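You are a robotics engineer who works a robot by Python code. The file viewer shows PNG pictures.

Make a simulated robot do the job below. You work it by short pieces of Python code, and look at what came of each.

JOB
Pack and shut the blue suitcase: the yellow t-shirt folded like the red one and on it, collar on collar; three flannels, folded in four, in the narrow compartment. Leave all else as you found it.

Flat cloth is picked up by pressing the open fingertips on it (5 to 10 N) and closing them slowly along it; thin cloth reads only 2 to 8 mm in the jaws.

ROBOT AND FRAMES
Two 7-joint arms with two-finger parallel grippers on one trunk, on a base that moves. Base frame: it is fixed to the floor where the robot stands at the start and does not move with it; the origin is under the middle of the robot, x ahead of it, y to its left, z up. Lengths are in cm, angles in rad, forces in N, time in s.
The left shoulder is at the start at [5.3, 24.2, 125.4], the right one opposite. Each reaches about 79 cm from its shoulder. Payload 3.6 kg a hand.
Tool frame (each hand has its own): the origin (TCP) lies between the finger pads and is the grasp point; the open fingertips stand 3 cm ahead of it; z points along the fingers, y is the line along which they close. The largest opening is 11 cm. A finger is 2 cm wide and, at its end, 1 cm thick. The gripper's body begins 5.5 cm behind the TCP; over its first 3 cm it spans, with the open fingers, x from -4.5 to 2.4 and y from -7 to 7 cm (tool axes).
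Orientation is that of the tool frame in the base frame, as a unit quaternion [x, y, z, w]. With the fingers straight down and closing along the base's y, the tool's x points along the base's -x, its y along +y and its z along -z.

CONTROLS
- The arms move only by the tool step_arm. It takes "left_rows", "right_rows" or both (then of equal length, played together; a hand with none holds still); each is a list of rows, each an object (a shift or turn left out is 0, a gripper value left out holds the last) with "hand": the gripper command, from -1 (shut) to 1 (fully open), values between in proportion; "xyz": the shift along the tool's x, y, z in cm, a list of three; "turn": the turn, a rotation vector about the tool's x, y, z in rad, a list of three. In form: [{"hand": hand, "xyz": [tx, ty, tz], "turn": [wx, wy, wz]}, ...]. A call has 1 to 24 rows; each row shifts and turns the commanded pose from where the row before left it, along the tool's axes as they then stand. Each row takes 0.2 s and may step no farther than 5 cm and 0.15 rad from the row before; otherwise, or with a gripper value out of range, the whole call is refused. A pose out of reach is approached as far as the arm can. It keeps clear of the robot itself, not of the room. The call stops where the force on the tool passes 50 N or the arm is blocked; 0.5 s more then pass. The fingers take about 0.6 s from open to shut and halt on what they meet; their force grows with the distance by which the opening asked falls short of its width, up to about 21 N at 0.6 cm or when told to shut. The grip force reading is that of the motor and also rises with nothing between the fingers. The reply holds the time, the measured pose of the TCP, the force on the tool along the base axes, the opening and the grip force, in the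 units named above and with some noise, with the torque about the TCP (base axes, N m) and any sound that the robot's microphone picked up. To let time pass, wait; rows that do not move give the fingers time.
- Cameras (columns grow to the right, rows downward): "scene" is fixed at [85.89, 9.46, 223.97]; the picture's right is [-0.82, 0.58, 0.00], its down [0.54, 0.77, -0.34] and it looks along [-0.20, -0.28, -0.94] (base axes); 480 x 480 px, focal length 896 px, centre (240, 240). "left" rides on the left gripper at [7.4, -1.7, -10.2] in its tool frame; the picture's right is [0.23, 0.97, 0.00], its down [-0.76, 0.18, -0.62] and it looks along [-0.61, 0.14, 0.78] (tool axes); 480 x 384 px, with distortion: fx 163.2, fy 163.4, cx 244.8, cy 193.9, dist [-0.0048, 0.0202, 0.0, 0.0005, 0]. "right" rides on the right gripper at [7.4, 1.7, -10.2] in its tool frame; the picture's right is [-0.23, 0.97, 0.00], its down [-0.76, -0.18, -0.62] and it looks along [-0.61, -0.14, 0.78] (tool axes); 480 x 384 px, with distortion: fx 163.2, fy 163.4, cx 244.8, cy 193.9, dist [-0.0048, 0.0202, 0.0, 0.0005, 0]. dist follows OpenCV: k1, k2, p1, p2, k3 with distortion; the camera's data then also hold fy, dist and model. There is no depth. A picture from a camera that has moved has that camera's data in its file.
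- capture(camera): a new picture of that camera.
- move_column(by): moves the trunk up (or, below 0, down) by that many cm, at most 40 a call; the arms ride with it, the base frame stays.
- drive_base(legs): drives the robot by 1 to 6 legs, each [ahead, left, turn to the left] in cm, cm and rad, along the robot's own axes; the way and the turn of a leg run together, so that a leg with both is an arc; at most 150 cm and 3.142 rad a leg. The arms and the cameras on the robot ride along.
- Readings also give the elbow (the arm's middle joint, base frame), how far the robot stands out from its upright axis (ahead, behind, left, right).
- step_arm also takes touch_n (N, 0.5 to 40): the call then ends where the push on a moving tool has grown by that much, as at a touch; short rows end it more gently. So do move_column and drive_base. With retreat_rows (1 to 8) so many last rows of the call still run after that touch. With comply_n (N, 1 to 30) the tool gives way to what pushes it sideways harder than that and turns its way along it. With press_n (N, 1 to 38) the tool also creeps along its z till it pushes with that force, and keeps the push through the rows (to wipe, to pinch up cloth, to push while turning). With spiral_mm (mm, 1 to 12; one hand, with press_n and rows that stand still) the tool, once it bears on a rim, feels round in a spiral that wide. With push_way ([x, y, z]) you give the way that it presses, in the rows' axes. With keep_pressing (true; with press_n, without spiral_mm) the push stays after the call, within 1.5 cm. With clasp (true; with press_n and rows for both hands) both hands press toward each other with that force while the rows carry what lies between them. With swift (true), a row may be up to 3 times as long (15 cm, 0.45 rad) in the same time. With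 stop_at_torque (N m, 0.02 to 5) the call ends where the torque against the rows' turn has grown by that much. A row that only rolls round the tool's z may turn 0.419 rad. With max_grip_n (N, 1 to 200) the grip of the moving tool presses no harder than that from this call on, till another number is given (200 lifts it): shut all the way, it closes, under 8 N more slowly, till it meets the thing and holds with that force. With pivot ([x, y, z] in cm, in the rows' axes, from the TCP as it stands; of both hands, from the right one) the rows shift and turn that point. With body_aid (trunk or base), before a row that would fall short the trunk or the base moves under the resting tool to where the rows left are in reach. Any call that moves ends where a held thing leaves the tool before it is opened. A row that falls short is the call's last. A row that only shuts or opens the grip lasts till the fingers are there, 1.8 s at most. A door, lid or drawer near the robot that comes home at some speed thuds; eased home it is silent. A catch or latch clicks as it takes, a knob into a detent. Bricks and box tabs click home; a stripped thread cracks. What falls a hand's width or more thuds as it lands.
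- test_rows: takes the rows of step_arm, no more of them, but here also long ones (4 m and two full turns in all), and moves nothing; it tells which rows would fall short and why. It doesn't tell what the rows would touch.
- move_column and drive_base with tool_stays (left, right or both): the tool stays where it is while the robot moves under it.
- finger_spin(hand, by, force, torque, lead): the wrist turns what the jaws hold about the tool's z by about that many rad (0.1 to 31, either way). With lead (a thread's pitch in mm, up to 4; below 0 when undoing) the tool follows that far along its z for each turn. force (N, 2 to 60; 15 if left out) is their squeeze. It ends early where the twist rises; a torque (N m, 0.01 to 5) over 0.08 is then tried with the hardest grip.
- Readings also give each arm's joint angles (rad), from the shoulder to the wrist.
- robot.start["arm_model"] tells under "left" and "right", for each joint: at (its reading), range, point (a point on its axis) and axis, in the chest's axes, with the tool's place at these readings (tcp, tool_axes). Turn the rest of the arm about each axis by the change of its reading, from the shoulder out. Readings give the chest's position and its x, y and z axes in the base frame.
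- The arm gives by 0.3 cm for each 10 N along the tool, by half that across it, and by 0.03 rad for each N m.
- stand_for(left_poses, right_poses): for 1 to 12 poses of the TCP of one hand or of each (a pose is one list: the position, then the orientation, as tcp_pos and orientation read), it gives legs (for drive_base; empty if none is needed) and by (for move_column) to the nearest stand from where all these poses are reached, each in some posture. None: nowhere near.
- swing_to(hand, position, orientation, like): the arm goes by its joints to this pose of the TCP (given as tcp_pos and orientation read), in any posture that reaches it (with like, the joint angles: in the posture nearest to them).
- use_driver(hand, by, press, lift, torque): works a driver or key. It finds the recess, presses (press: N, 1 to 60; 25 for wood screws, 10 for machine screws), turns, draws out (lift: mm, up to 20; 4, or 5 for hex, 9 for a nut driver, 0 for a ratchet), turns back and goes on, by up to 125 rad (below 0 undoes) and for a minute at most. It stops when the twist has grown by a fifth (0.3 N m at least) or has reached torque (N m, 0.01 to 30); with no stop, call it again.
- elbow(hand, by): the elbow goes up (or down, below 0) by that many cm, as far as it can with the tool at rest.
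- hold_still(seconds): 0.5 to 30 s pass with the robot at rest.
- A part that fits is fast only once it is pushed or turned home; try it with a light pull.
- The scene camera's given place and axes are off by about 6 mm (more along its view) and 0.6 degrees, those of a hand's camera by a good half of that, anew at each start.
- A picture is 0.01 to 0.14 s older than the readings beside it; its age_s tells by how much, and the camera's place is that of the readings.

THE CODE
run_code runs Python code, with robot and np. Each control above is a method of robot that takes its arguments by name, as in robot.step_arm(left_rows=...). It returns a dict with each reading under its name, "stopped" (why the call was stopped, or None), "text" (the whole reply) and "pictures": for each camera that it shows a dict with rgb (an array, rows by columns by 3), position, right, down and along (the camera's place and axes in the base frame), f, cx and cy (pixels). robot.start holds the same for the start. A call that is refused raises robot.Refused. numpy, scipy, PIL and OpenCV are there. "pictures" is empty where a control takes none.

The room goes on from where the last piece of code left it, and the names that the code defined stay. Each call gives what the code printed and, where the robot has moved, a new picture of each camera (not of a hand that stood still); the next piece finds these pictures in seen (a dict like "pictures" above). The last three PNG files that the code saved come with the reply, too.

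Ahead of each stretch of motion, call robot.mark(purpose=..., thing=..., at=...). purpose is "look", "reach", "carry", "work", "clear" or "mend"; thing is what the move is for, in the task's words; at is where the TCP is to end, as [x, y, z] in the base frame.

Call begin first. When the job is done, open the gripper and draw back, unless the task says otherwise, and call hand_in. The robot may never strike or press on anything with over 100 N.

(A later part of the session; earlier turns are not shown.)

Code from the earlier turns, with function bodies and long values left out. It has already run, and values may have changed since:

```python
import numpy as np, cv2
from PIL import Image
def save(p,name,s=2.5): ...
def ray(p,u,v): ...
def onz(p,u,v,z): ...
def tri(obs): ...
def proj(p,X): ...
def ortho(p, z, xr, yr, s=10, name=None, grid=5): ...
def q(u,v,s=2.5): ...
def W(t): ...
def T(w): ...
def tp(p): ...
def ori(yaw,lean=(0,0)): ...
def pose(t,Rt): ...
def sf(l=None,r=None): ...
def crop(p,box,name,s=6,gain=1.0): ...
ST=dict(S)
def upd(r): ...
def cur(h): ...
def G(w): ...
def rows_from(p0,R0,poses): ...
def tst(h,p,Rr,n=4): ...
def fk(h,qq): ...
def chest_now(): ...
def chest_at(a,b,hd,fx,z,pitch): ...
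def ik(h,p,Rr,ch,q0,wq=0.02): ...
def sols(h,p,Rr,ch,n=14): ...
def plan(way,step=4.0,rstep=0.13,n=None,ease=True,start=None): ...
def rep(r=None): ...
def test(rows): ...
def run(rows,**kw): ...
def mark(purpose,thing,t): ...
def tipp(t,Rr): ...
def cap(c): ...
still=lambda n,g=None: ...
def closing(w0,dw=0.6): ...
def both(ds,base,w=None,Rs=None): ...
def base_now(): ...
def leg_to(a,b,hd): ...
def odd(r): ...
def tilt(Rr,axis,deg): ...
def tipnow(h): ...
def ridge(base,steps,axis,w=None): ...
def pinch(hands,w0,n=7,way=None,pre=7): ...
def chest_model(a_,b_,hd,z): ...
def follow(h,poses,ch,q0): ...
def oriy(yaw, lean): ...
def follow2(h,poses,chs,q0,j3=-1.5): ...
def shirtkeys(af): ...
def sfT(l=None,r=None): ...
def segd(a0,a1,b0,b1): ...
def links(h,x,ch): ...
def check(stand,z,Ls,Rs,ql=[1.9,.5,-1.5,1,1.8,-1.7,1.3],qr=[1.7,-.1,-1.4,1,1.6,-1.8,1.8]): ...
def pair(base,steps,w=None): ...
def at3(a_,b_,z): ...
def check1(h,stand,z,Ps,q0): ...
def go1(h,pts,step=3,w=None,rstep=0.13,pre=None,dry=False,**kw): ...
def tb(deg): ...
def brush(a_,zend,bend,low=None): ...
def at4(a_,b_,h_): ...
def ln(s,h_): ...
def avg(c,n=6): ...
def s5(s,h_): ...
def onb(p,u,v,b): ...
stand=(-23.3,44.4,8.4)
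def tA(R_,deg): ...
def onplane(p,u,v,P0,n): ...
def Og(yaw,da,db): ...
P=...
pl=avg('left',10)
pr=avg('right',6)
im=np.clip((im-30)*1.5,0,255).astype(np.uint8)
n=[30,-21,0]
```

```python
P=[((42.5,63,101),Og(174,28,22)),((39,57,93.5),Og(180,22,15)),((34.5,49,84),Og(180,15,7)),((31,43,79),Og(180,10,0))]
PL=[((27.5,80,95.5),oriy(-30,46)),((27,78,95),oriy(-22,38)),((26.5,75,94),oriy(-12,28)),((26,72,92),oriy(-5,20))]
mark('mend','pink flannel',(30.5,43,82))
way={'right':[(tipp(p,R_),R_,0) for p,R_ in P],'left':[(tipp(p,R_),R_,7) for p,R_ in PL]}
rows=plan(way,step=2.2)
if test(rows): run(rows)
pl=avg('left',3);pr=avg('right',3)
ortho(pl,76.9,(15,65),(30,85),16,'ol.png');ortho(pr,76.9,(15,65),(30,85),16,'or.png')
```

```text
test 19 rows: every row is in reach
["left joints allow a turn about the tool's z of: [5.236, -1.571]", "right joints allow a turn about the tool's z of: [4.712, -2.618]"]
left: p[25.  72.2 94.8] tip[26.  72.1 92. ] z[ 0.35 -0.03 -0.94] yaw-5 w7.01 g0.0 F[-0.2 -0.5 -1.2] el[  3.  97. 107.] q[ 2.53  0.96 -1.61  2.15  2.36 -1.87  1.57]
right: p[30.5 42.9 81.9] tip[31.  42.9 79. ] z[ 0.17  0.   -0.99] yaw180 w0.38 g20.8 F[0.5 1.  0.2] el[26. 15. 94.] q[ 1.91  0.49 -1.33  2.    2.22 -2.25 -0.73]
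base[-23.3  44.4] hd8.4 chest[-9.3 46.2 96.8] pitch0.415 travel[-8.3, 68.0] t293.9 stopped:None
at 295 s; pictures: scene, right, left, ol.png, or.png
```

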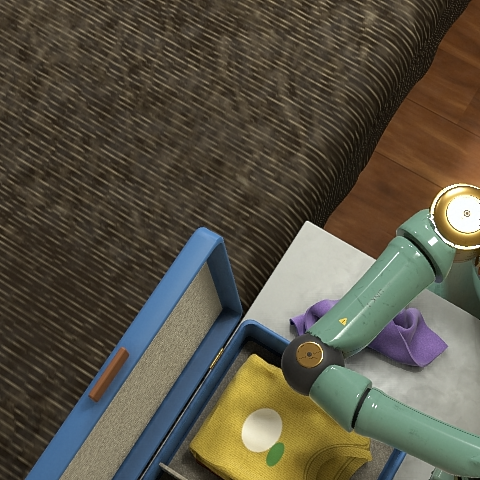

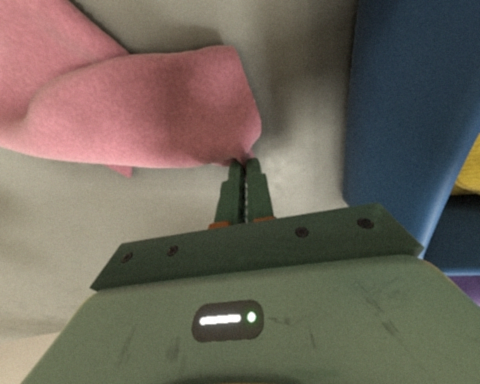

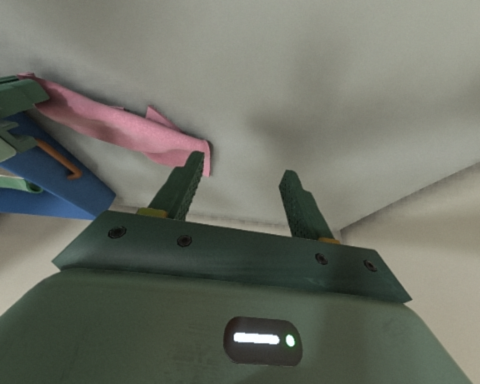

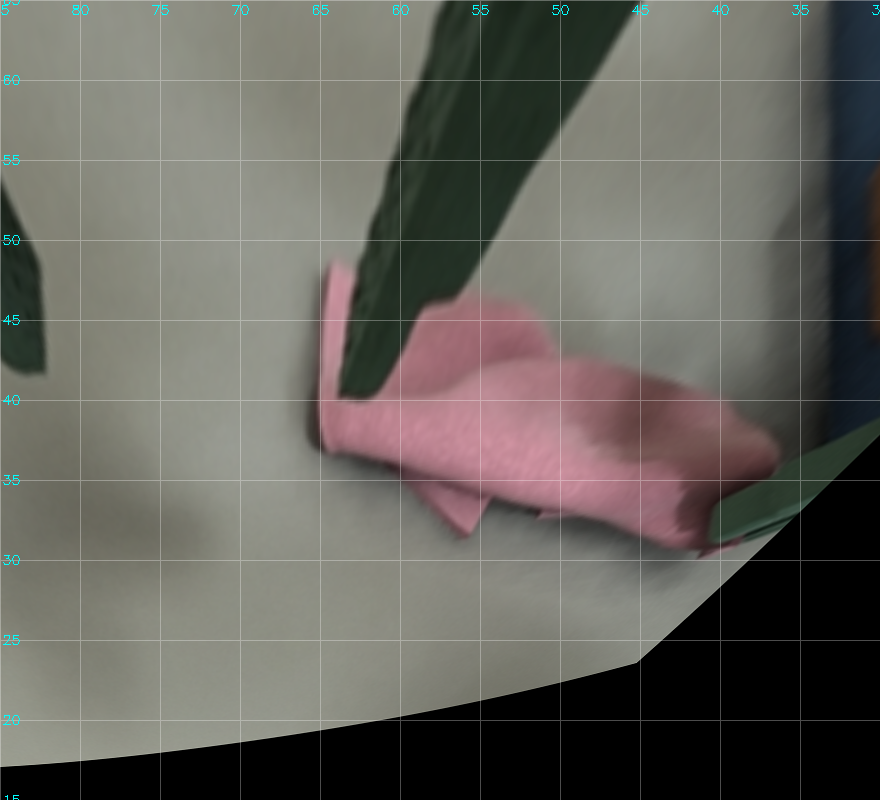

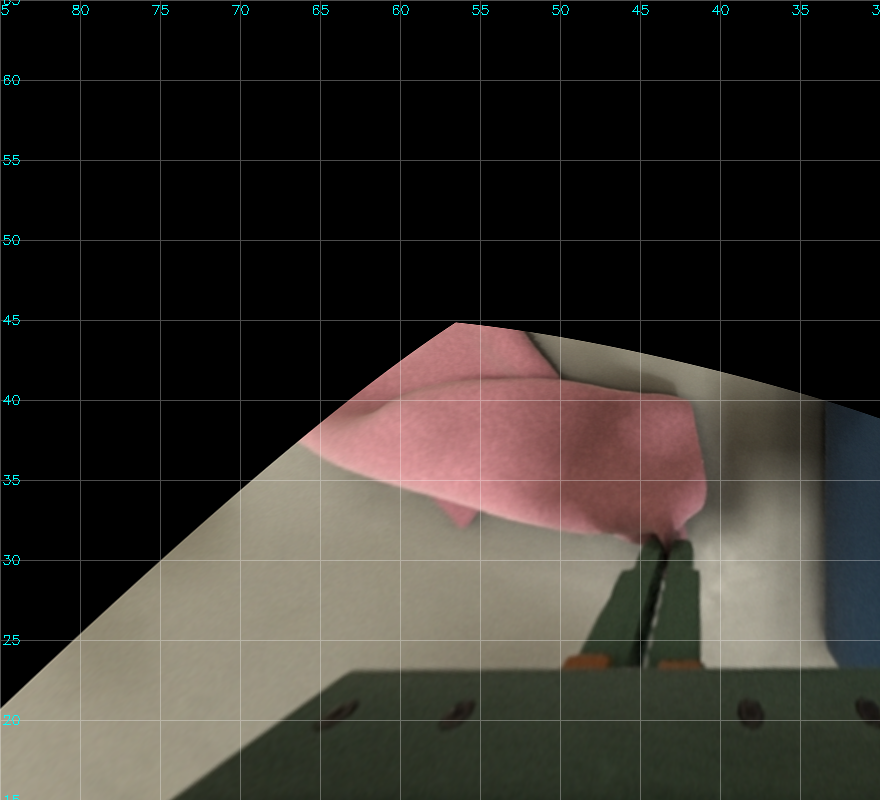

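```python
pl=avg('left',8);pr=avg('right',6)
im=pl['rgb'][55:195,5:235].astype(float);im=np.clip((im-30)*1.4,0,255).astype(np.uint8)
Image.fromarray(im).resize((1150,700),Image.BICUBIC).rotate(180).save('l.png')
im=pr['rgb'][0:200,0:300].astype(float);im=np.clip((im-30)*1.3,0,255).astype(np.uint8)
Image.fromarray(im).resize((1200,800),Image.BICUBIC).save('r.png')
print(pl['position'],pr['position'])
```

```text
[ 14.4088754   71.30812864 101.58      ] [35.99763807 41.27549095 93.18      ]
at 295 s; pictures: l.png, r.png
```

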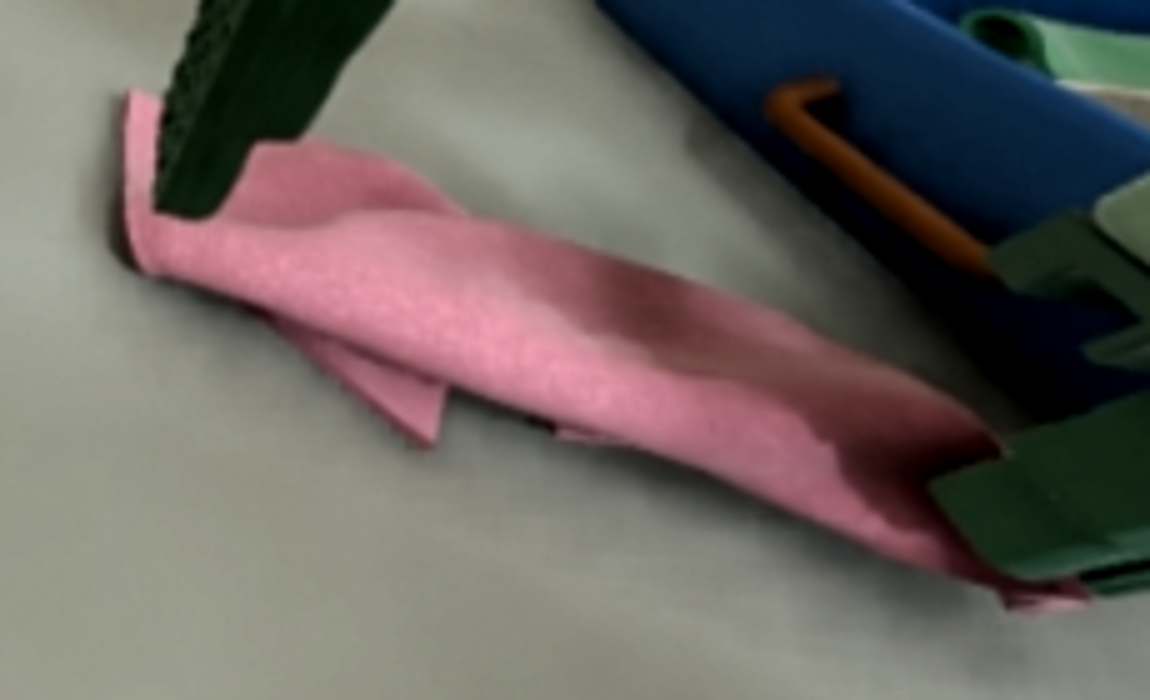

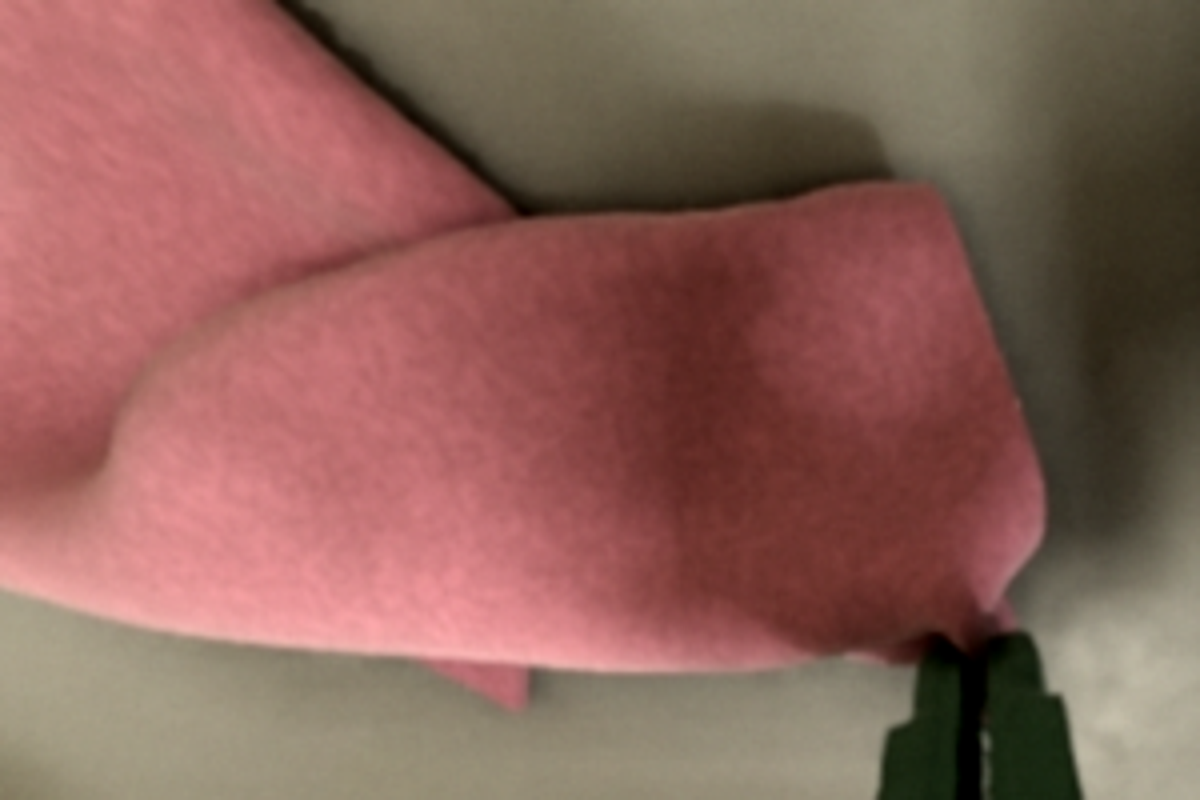

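```python
mark('mend','pink flannel',(40,43,91))
go1('right',[((35,43,84.5),Og(180,14,0)),((41,43,88),Og(180,18,4))],step=2.0,w=0)
pl=avg('left',6);pr=avg('right',4)
im=pl['rgb'][40:220,0:240].astype(float);im=np.clip((im-30)*1.4,0,255).astype(np.uint8)
Image.fromarray(im).resize((1200,900),Image.BICUBIC).rotate(180).save('l.png')
ortho(pl,76.9,(15,65),(30,85),16,'ol.png')
im=pr['rgb'][0:240,0:320].astype(float);im=np.clip((im-30)*1.3,0,255).astype(np.uint8)
Image.fromarray(im).resize((1200,900),Image.BICUBIC).save('r.png')
```

```text
test 8 rows: every row is in reach
["right joints allow a turn about the tool's z of: [4.887, -2.269]"]
left: p[25.  72.1 94.8] tip[26.  72.  91.9] z[ 0.35 -0.03 -0.94] yaw-5 w7.01 g0.0 F[-0.3 -0.6 -1.2] el[  3.  97. 107.] q[ 2.53  0.96 -1.61  2.15  2.36 -1.86  1.57]
right: p[40.1 42.8 90.8] tip[41.1 43.  88. ] z[ 0.31  0.07 -0.95] yaw180 w0.38 g21.0 F[ 0.4  0.7 -0.2] el[27. 16. 97.] q[ 1.99  0.44 -1.16  1.67  2.17 -2.33 -1.  ]
base[-23.3  44.4] hd8.4 chest[-9.3 46.2 96.9] pitch0.415 travel[-8.3, 68.0] t296.7 stopped:None
at 297 s; pictures: scene, right, l.png, ol.png, r.png
```

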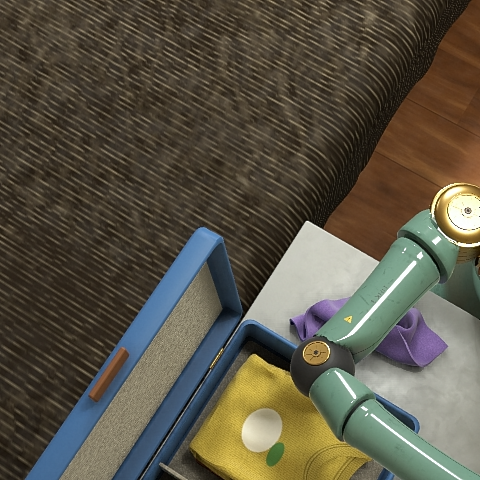

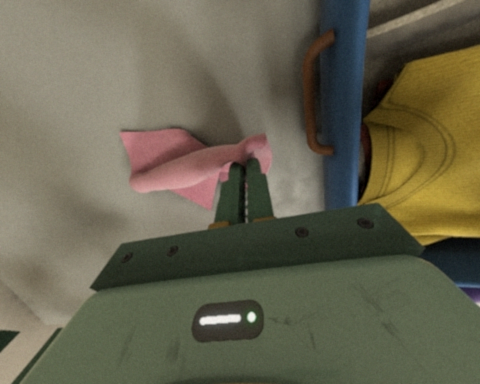

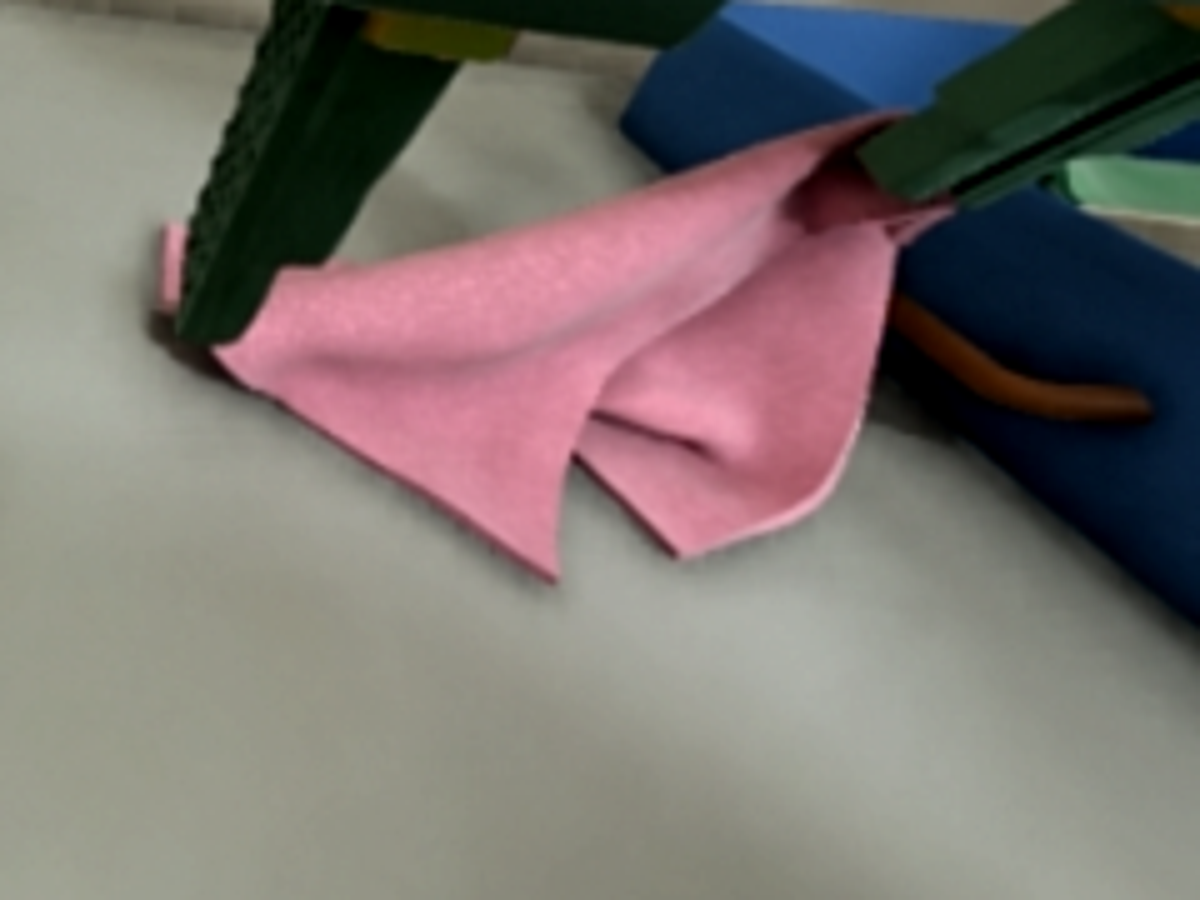

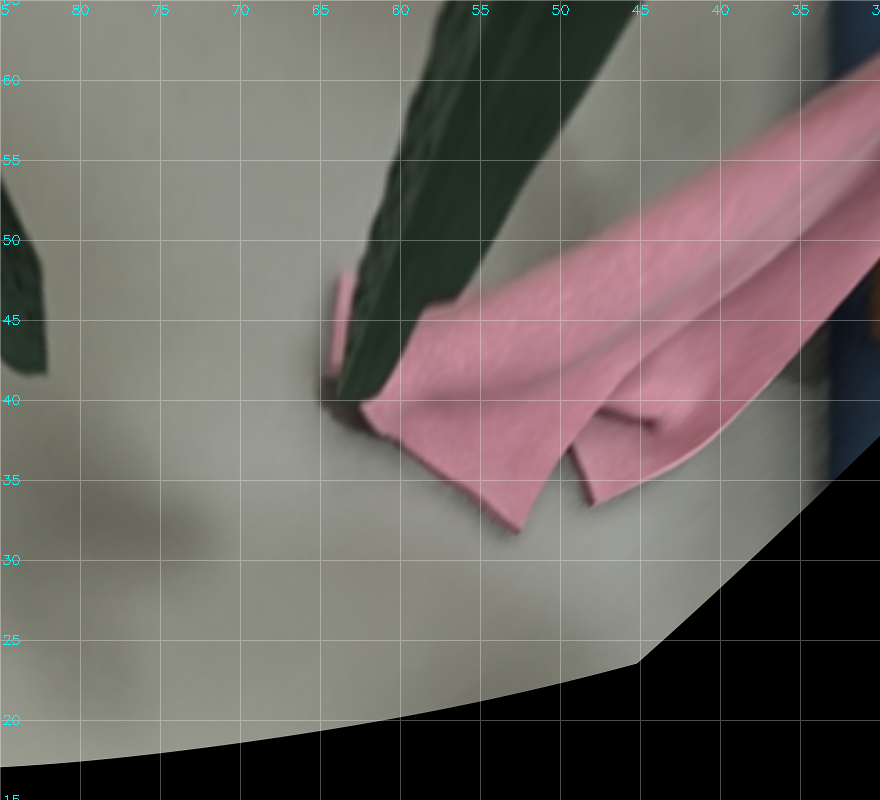

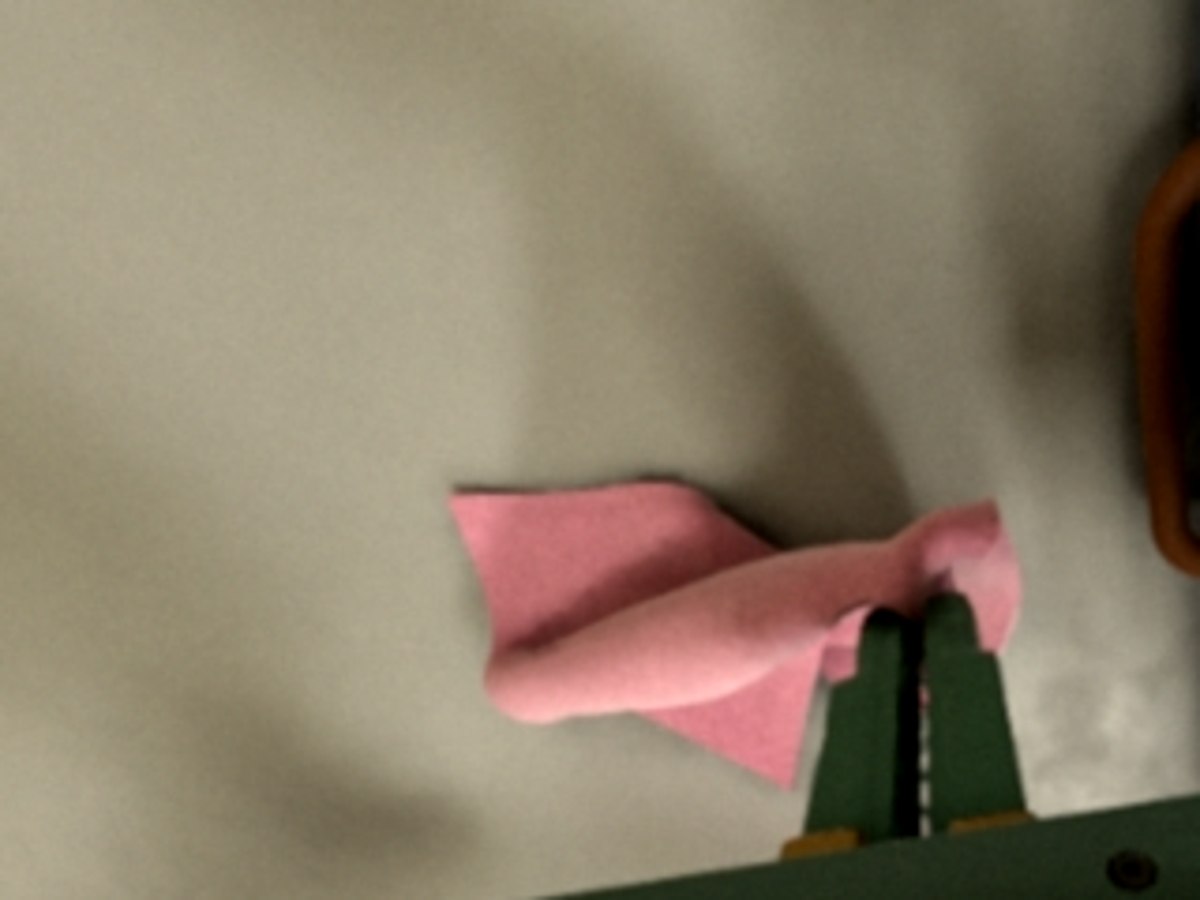

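```python
FL=oriy(-35,20)
mark('mend','pink flannel',(34,53.7,79.6))
go1('left',[((31,60,85),oriy(-25,20)),((34.2,53.8,79.5),FL)],step=2.5,w=3.8)
pl=avg('left',3)
ortho(pl,76.9,(22,50),(40,68),28,'ol.png')
Image.fromarray(pl['rgb']).resize((960,768),Image.LANCZOS).save('l.png')
```

```text
test 11 rows: every row is in reach
["left joints allow a turn about the tool's z of: [4.363, -2.618]"]
left: p[33.3 54.4 82.3] tip[34.2 53.8 79.5] z[ 0.27 -0.19 -0.94] yaw-35 w3.79 g0.1 F[-0.4 -0.5 -1.2] el[17. 85. 99.] q[ 2.09  0.42 -1.56  1.83  1.93 -1.59  1.16]
right: p[40.1 42.8 90.8] tip[41. 43. 88.] z[ 0.31  0.07 -0.95] yaw180 w0.38 g21.0 F[ 0.6  0.7 -0.1] el[27. 16. 97.] q[ 1.99  0.44 -1.16  1.67  2.17 -2.33 -1.  ]
base[-23.3  44.4] hd8.4 chest[-9.3 46.2 96.9] pitch0.415 travel[-8.3, 68.0] t299.3 stopped:None
at 299 s; pictures: scene, left, ol.png, l.png
```

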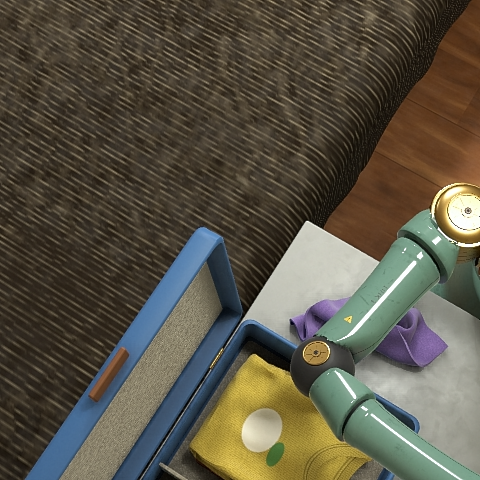

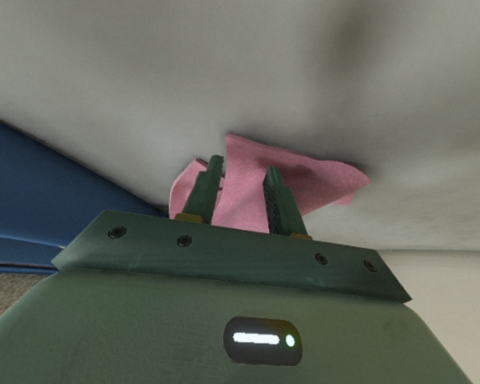

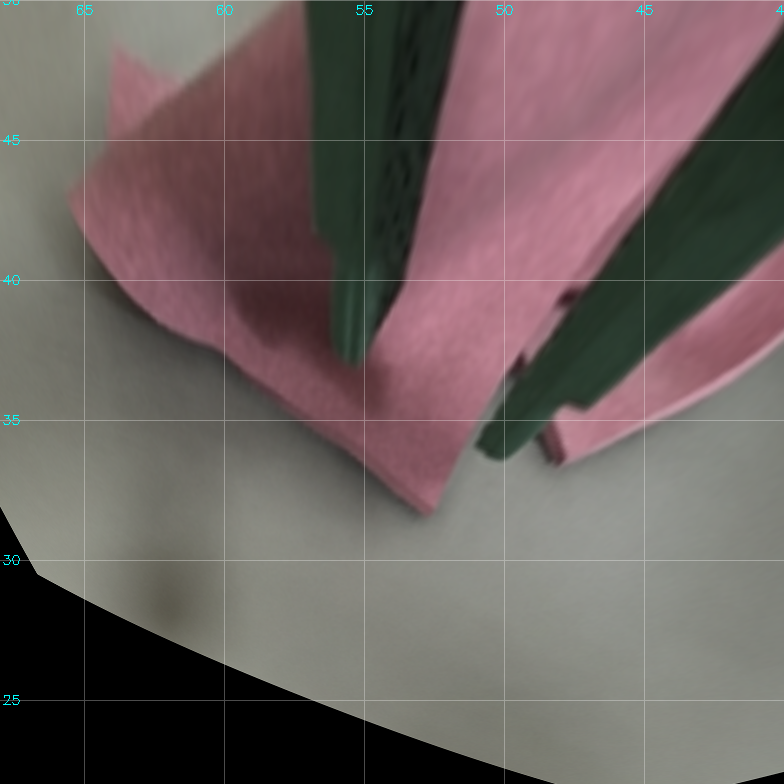

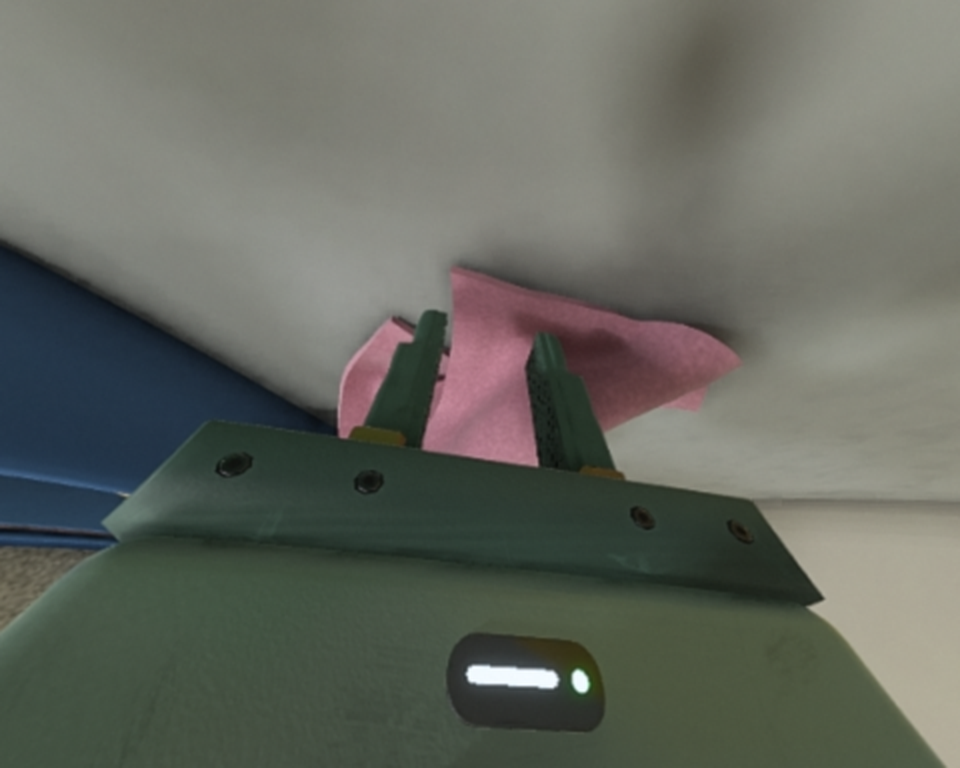

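```python
go1('left',[((34.7,53.6,77.5),FL)],step=1.5,w=3.8)
s20,c20=np.sin(np.radians(20)),np.cos(np.radians(20))
r=run({'left_rows':still(6)+closing(3.8,0.6)},press_n=7,push_way=[s20,0,c20])
pl=avg('left',2)
Image.fromarray(pl['rgb']).resize((960,768),Image.LANCZOS).save('l.png')
```

```text
test 2 rows: every row is in reach
["left joints allow a turn about the tool's z of: [4.189, -1.92]"]
left: p[33.9 54.2 80.3] tip[34.7 53.6 77.5] z[ 0.28 -0.2  -0.94] yaw-35 w3.79 g0.1 F[-0.1 -0.7 -1.3] el[17. 85. 98.] q[ 2.04  0.42 -1.57  1.82  1.86 -1.56  1.14]
right: p[40.1 42.8 90.8] tip[41.1 43.  88. ] z[ 0.31  0.07 -0.95] yaw180 w0.38 g21.1 F[0.6 0.7 0. ] el[27. 16. 97.] q[ 1.99  0.44 -1.16  1.67  2.17 -2.33 -1.  ]
base[-23.3  44.4] hd8.4 chest[-9.3 46.2 96.9] pitch0.415 travel[-8.3, 68.0] t300.1 stopped:None
["left joints allow a turn about the tool's z of: [4.189, -1.92]"]
left: p[33.8 54.2 79.4] tip[34.7 53.6 76.6] z[ 0.29 -0.2  -0.94] yaw-35 w0.62 g7.0 F[0.1 0.1 6.7] el[17. 85. 97.] q[ 2.02  0.42 -1.58  1.83  1.83 -1.54  1.14]
right: p[40.1 42.8 90.9] tip[41. 43. 88.] z[ 0.31  0.07 -0.95] yaw180 w0.38 g20.5 F[0.5 1.  0. ] el[27. 16. 97.] q[ 1.99  0.44 -1.16  1.67  2.17 -2.33 -1.  ]
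base[-23.3  44.4] hd8.4 chest[-9.3 46.2 96.9] pitch0.414 travel[-8.3, 68.0] t308.3 stopped:None
at 308 s; pictures: scene, left, l.png
```

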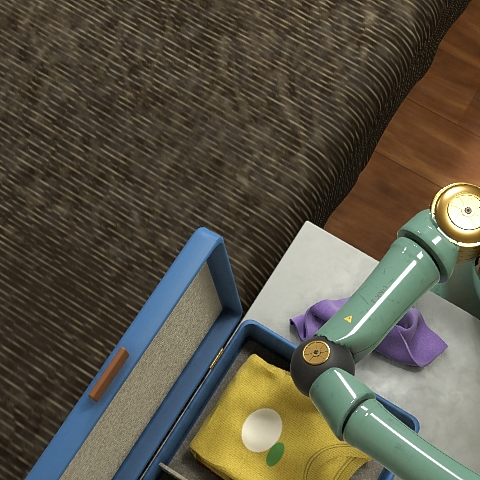

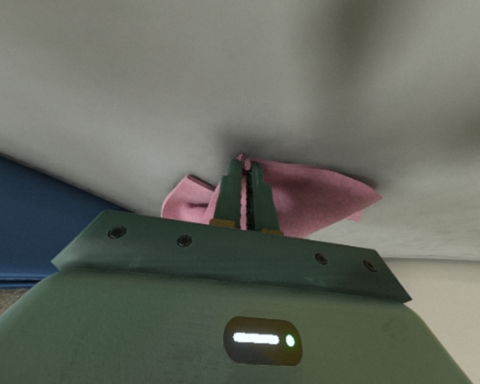

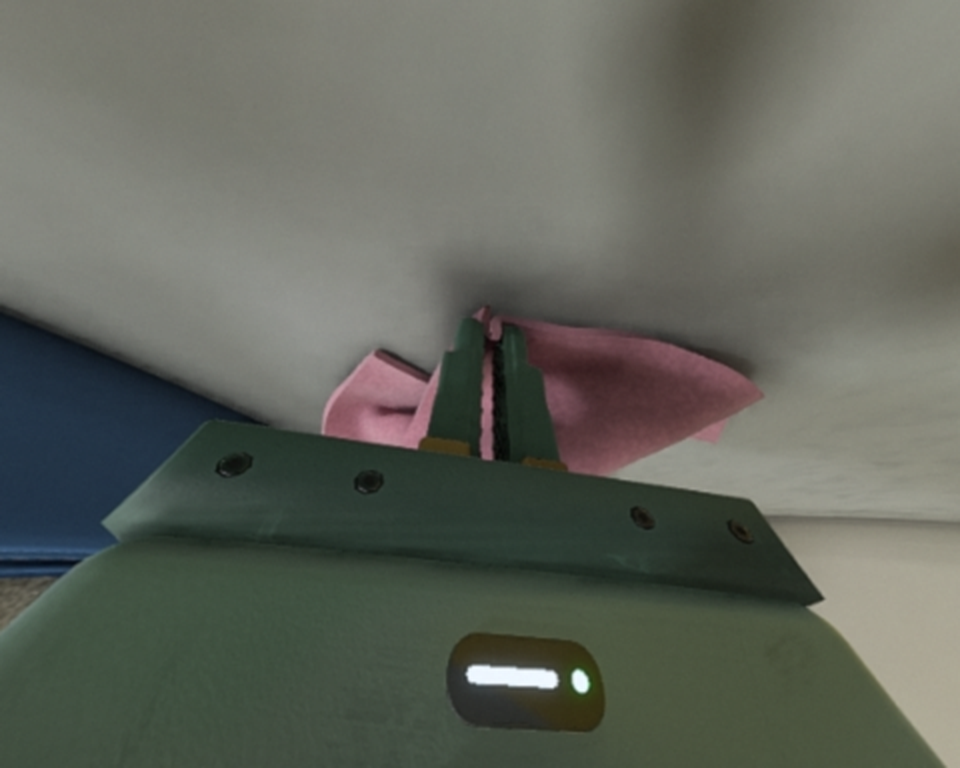

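```python
def go2(PLs,PRs,step=2.5,wl=0,wr=0,pre=None,dry=False,rstep=0.13,**kw):
    way={'left':[(tipp(p[0],p[1]),p[1],p[2] if len(p)>2 else wl) for p in PLs],'right':[(tipp(p[0],p[1]),p[1],p[2] if len(p)>2 else wr) for p in PRs]}
    rows=plan(way,step=step,rstep=rstep)
    if pre:
        for h in('left','right'): rows[h+'_rows']=pre[h]+rows[h+'_rows']
    if test(rows) and not dry: return run(rows,**kw)
mark('mend','pink flannel',(50,55,104))
go2([((37,56,84),Og(-45,15,-12)),((44,61.5,95),Og(-60,20,-12)),((51,64.5,102),Og(-70,27,-12))],
    [((42.5,43.8,91),Og(180,18,5)),((46.5,46,97.5),Og(180,22,8)),((51,47.5,102),Og(180,27,10))])
pl=avg('left',3);pr=avg('right',3)
Image.fromarray(pl['rgb']).resize((960,768),Image.LANCZOS).save('l.png');Image.fromarray(pr['rgb']).resize((960,768),Image.LANCZOS).save('r.png')
```

```text
test 15 rows: every row is in reach
["left joints allow a turn about the tool's z of: [2.967, -3.316]", "right joints allow a turn about the tool's z of: [4.712, -1.571]"]
left: p[ 49.8  65.2 104.1] tip[ 51.1  64.6 101.5] z[ 0.45 -0.2  -0.87] yaw-74 w0.53 g4.7 F[-0.2 -0.9 -1.5] el[ 17.  78. 107.] q[ 2.31  0.2  -1.23  0.77  2.1  -1.91 -0.14]
right: p[ 49.6  47.  104.6] tip[ 51.   47.5 101.9] z[ 0.45  0.17 -0.88] yaw177 w0.38 g20.9 F[0.6 0.9 0. ] el[ 26.  26. 104.] q[ 2.2   0.11 -0.95  0.97  1.87 -2.25 -1.46]
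base[-23.3  44.4] hd8.4 chest[-9.3 46.2 96.9] pitch0.415 travel[-8.3, 68.0] t312.3 stopped:None
at 314 s; pictures: scene, right, left, l.png, r.png
```

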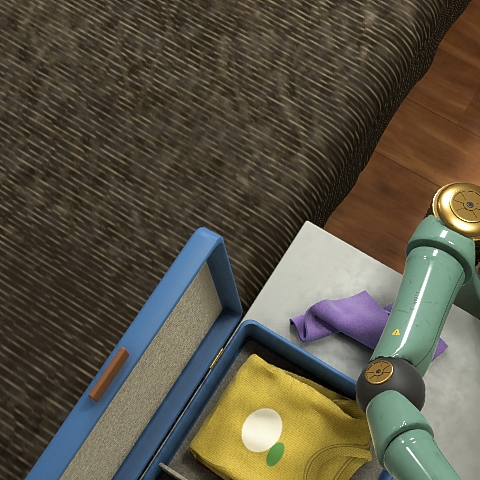

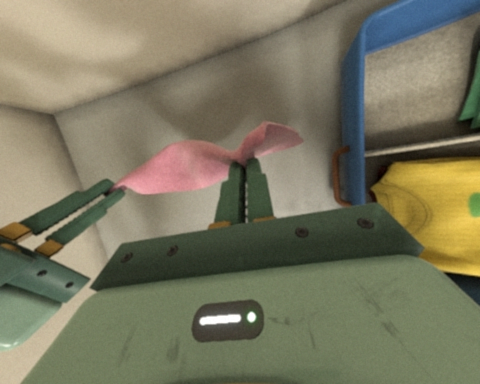

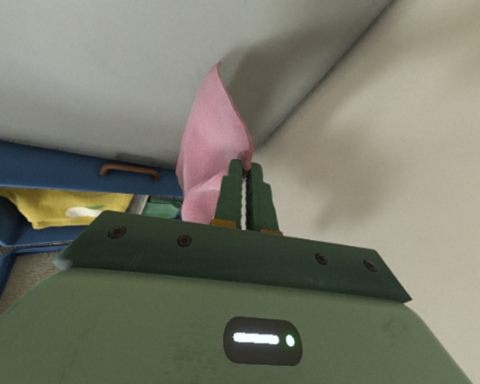

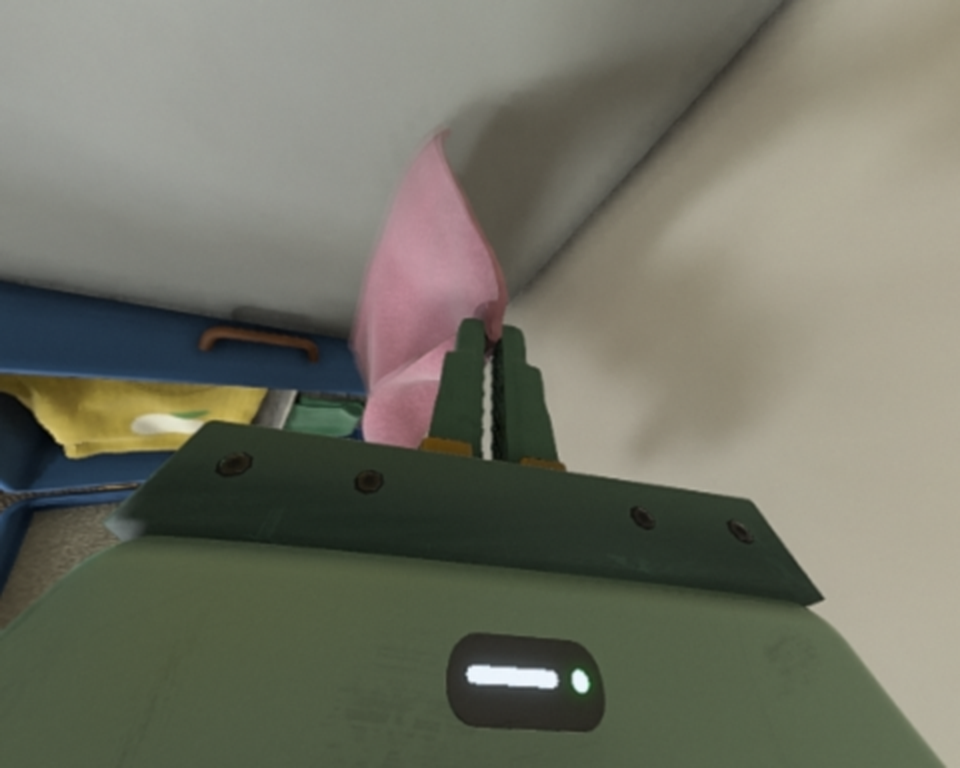

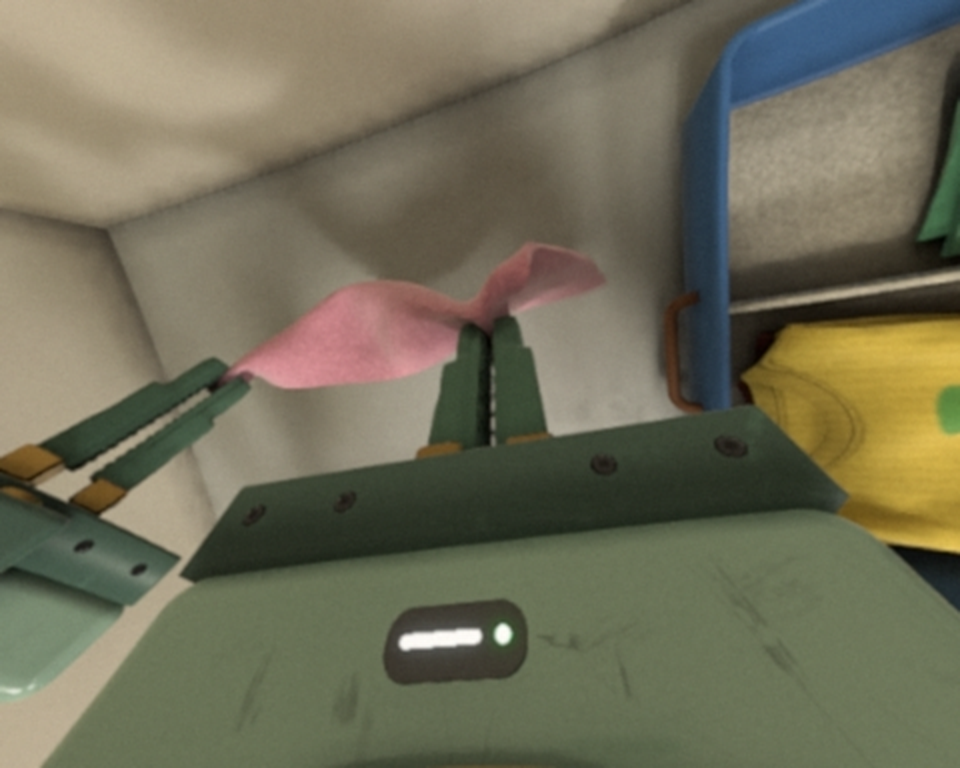

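```python
mark('mend','pink flannel',(21,57,81.5))
go2([((46,66,99.3),Og(-75,25,-12)),((37,67,91),Og(-80,20,-12)),((28,67.3,82.5),Og(-85,15,-12)),((21,67.3,78.6),Og(-88,12,-12))],
    [((46,48.3,99.5),Og(180,25,10)),((37,49,91),Og(180,20,10)),((28,49.2,82.5),Og(180,15,10)),((21,49.2,78.8),Og(180,12,10))],step=2.2)
pl=avg('left',3);pr=avg('right',3)
ortho(pl,76.9,(10,55),(32,80),16,'ol.png');ortho(pr,76.9,(10,55),(32,80),16,'or.png')
```

```text
test 20 rows: every row is in reach
["left joints allow a turn about the tool's z of: [3.84, -2.967]", "right joints allow a turn about the tool's z of: [3.665, -2.967]"]
left: p[20.4 67.9 81.5] tip[21.  67.3 78.6] z[ 0.2  -0.21 -0.96] yaw-89 w0.53 g4.8 F[ 0.2 -0.5 -0.9] el[ 4. 98. 95.] q[ 1.89  1.01 -1.32  2.38  2.07 -1.75  0.23]
right: p[20.4 48.8 81.8] tip[21.  49.4 78.9] z[ 0.2   0.17 -0.96] yaw179 w0.38 g21.1 F[ 0.6  0.5 -0.3] el[27. 19. 94.] q[ 1.89  0.34 -1.34  2.26  2.09 -2.12 -0.4 ]
base[-23.3  44.4] hd8.4 chest[-9.3 46.2 97. ] pitch0.413 travel[-8.3, 68.0] t319.3 stopped:None
at 319 s; pictures: scene, right, left, ol.png, or.png
```

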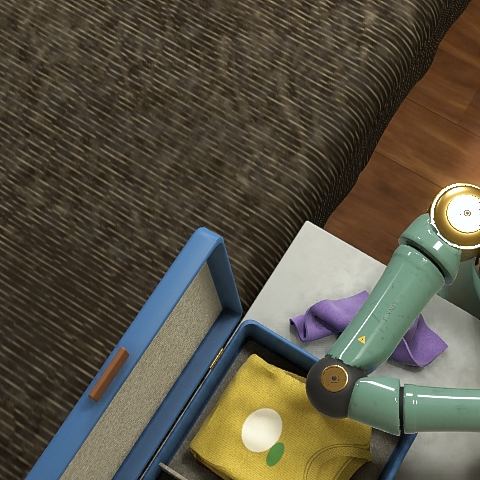

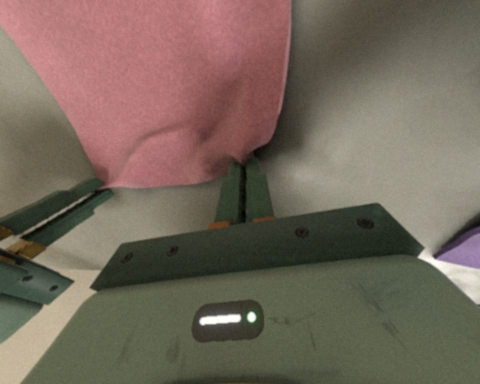

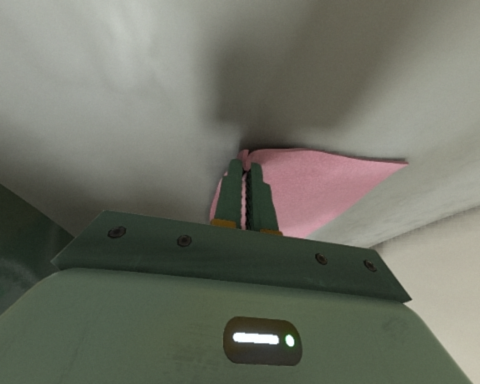

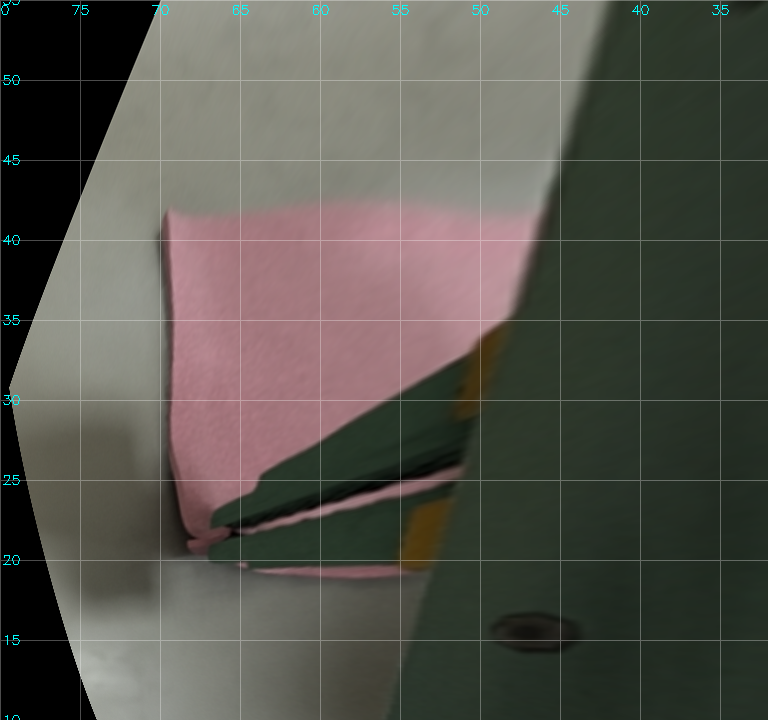

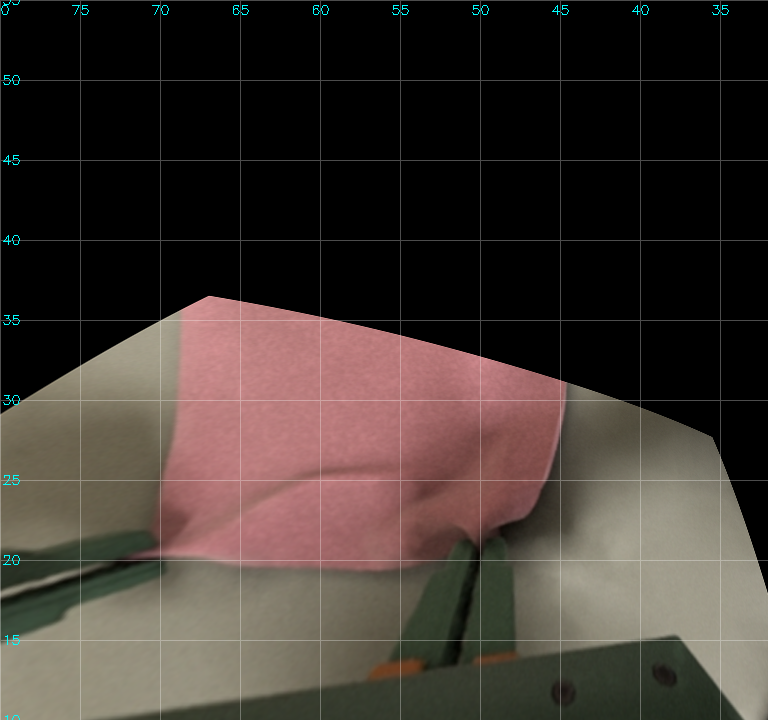

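```python
mark('reach','pink flannel',(30,57,90))
pre={'left':still(2,G(3.5)),'right':still(2,G(3.5))}
go2([((21.5,67.6,82),Og(-88,10,-12),3.5),((26,69.5,86.5),Og(-90,5,-16),5),((30.5,69.5,87),oriy(-90,20),5)],
    [((21.5,49,82),Og(175,10,10),3.5),((26,46,86.5),Og(135,5,14),5),((30.5,44.5,87),oriy(90,20),5)],step=2.5,pre=pre)
pl=avg('left',3);pr=avg('right',3)
ortho(pl,76.9,(10,55),(32,80),16,'ol.png');ortho(pr,76.9,(10,55),(32,80),16,'or.png')
```

```text
test 18 rows: every row is in reach
["left joints allow a turn about the tool's z of: [3.491, -3.665]", "right joints allow a turn about the tool's z of: [3.316, -4.189]"]
left: p[30.5 70.5 89.9] tip[30.5 69.5 87. ] z[-0.   -0.34 -0.94] yaw-90 w5.02 g0.1 F[ 0.1 -0.3 -0.6] el[ 9. 94. 99.] q[ 2.05  0.81 -1.3   1.72  2.57 -2.   -0.07]
right: p[30.5 43.4 89.8] tip[30.5 44.4 87. ] z[-0.    0.34 -0.94] yaw90 w4.99 g0.0 F[ 0.5  0.1 -0.3] el[ 24.  10. 100.] q[ 2.09  0.66 -1.33  1.92  2.36 -1.78  0.44]
base[-23.3  44.4] hd8.4 chest[-9.3 46.2 97. ] pitch0.413 travel[-8.3, 68.0] t323.6 stopped:None
at 324 s; pictures: scene, right, left, ol.png, or.png
```

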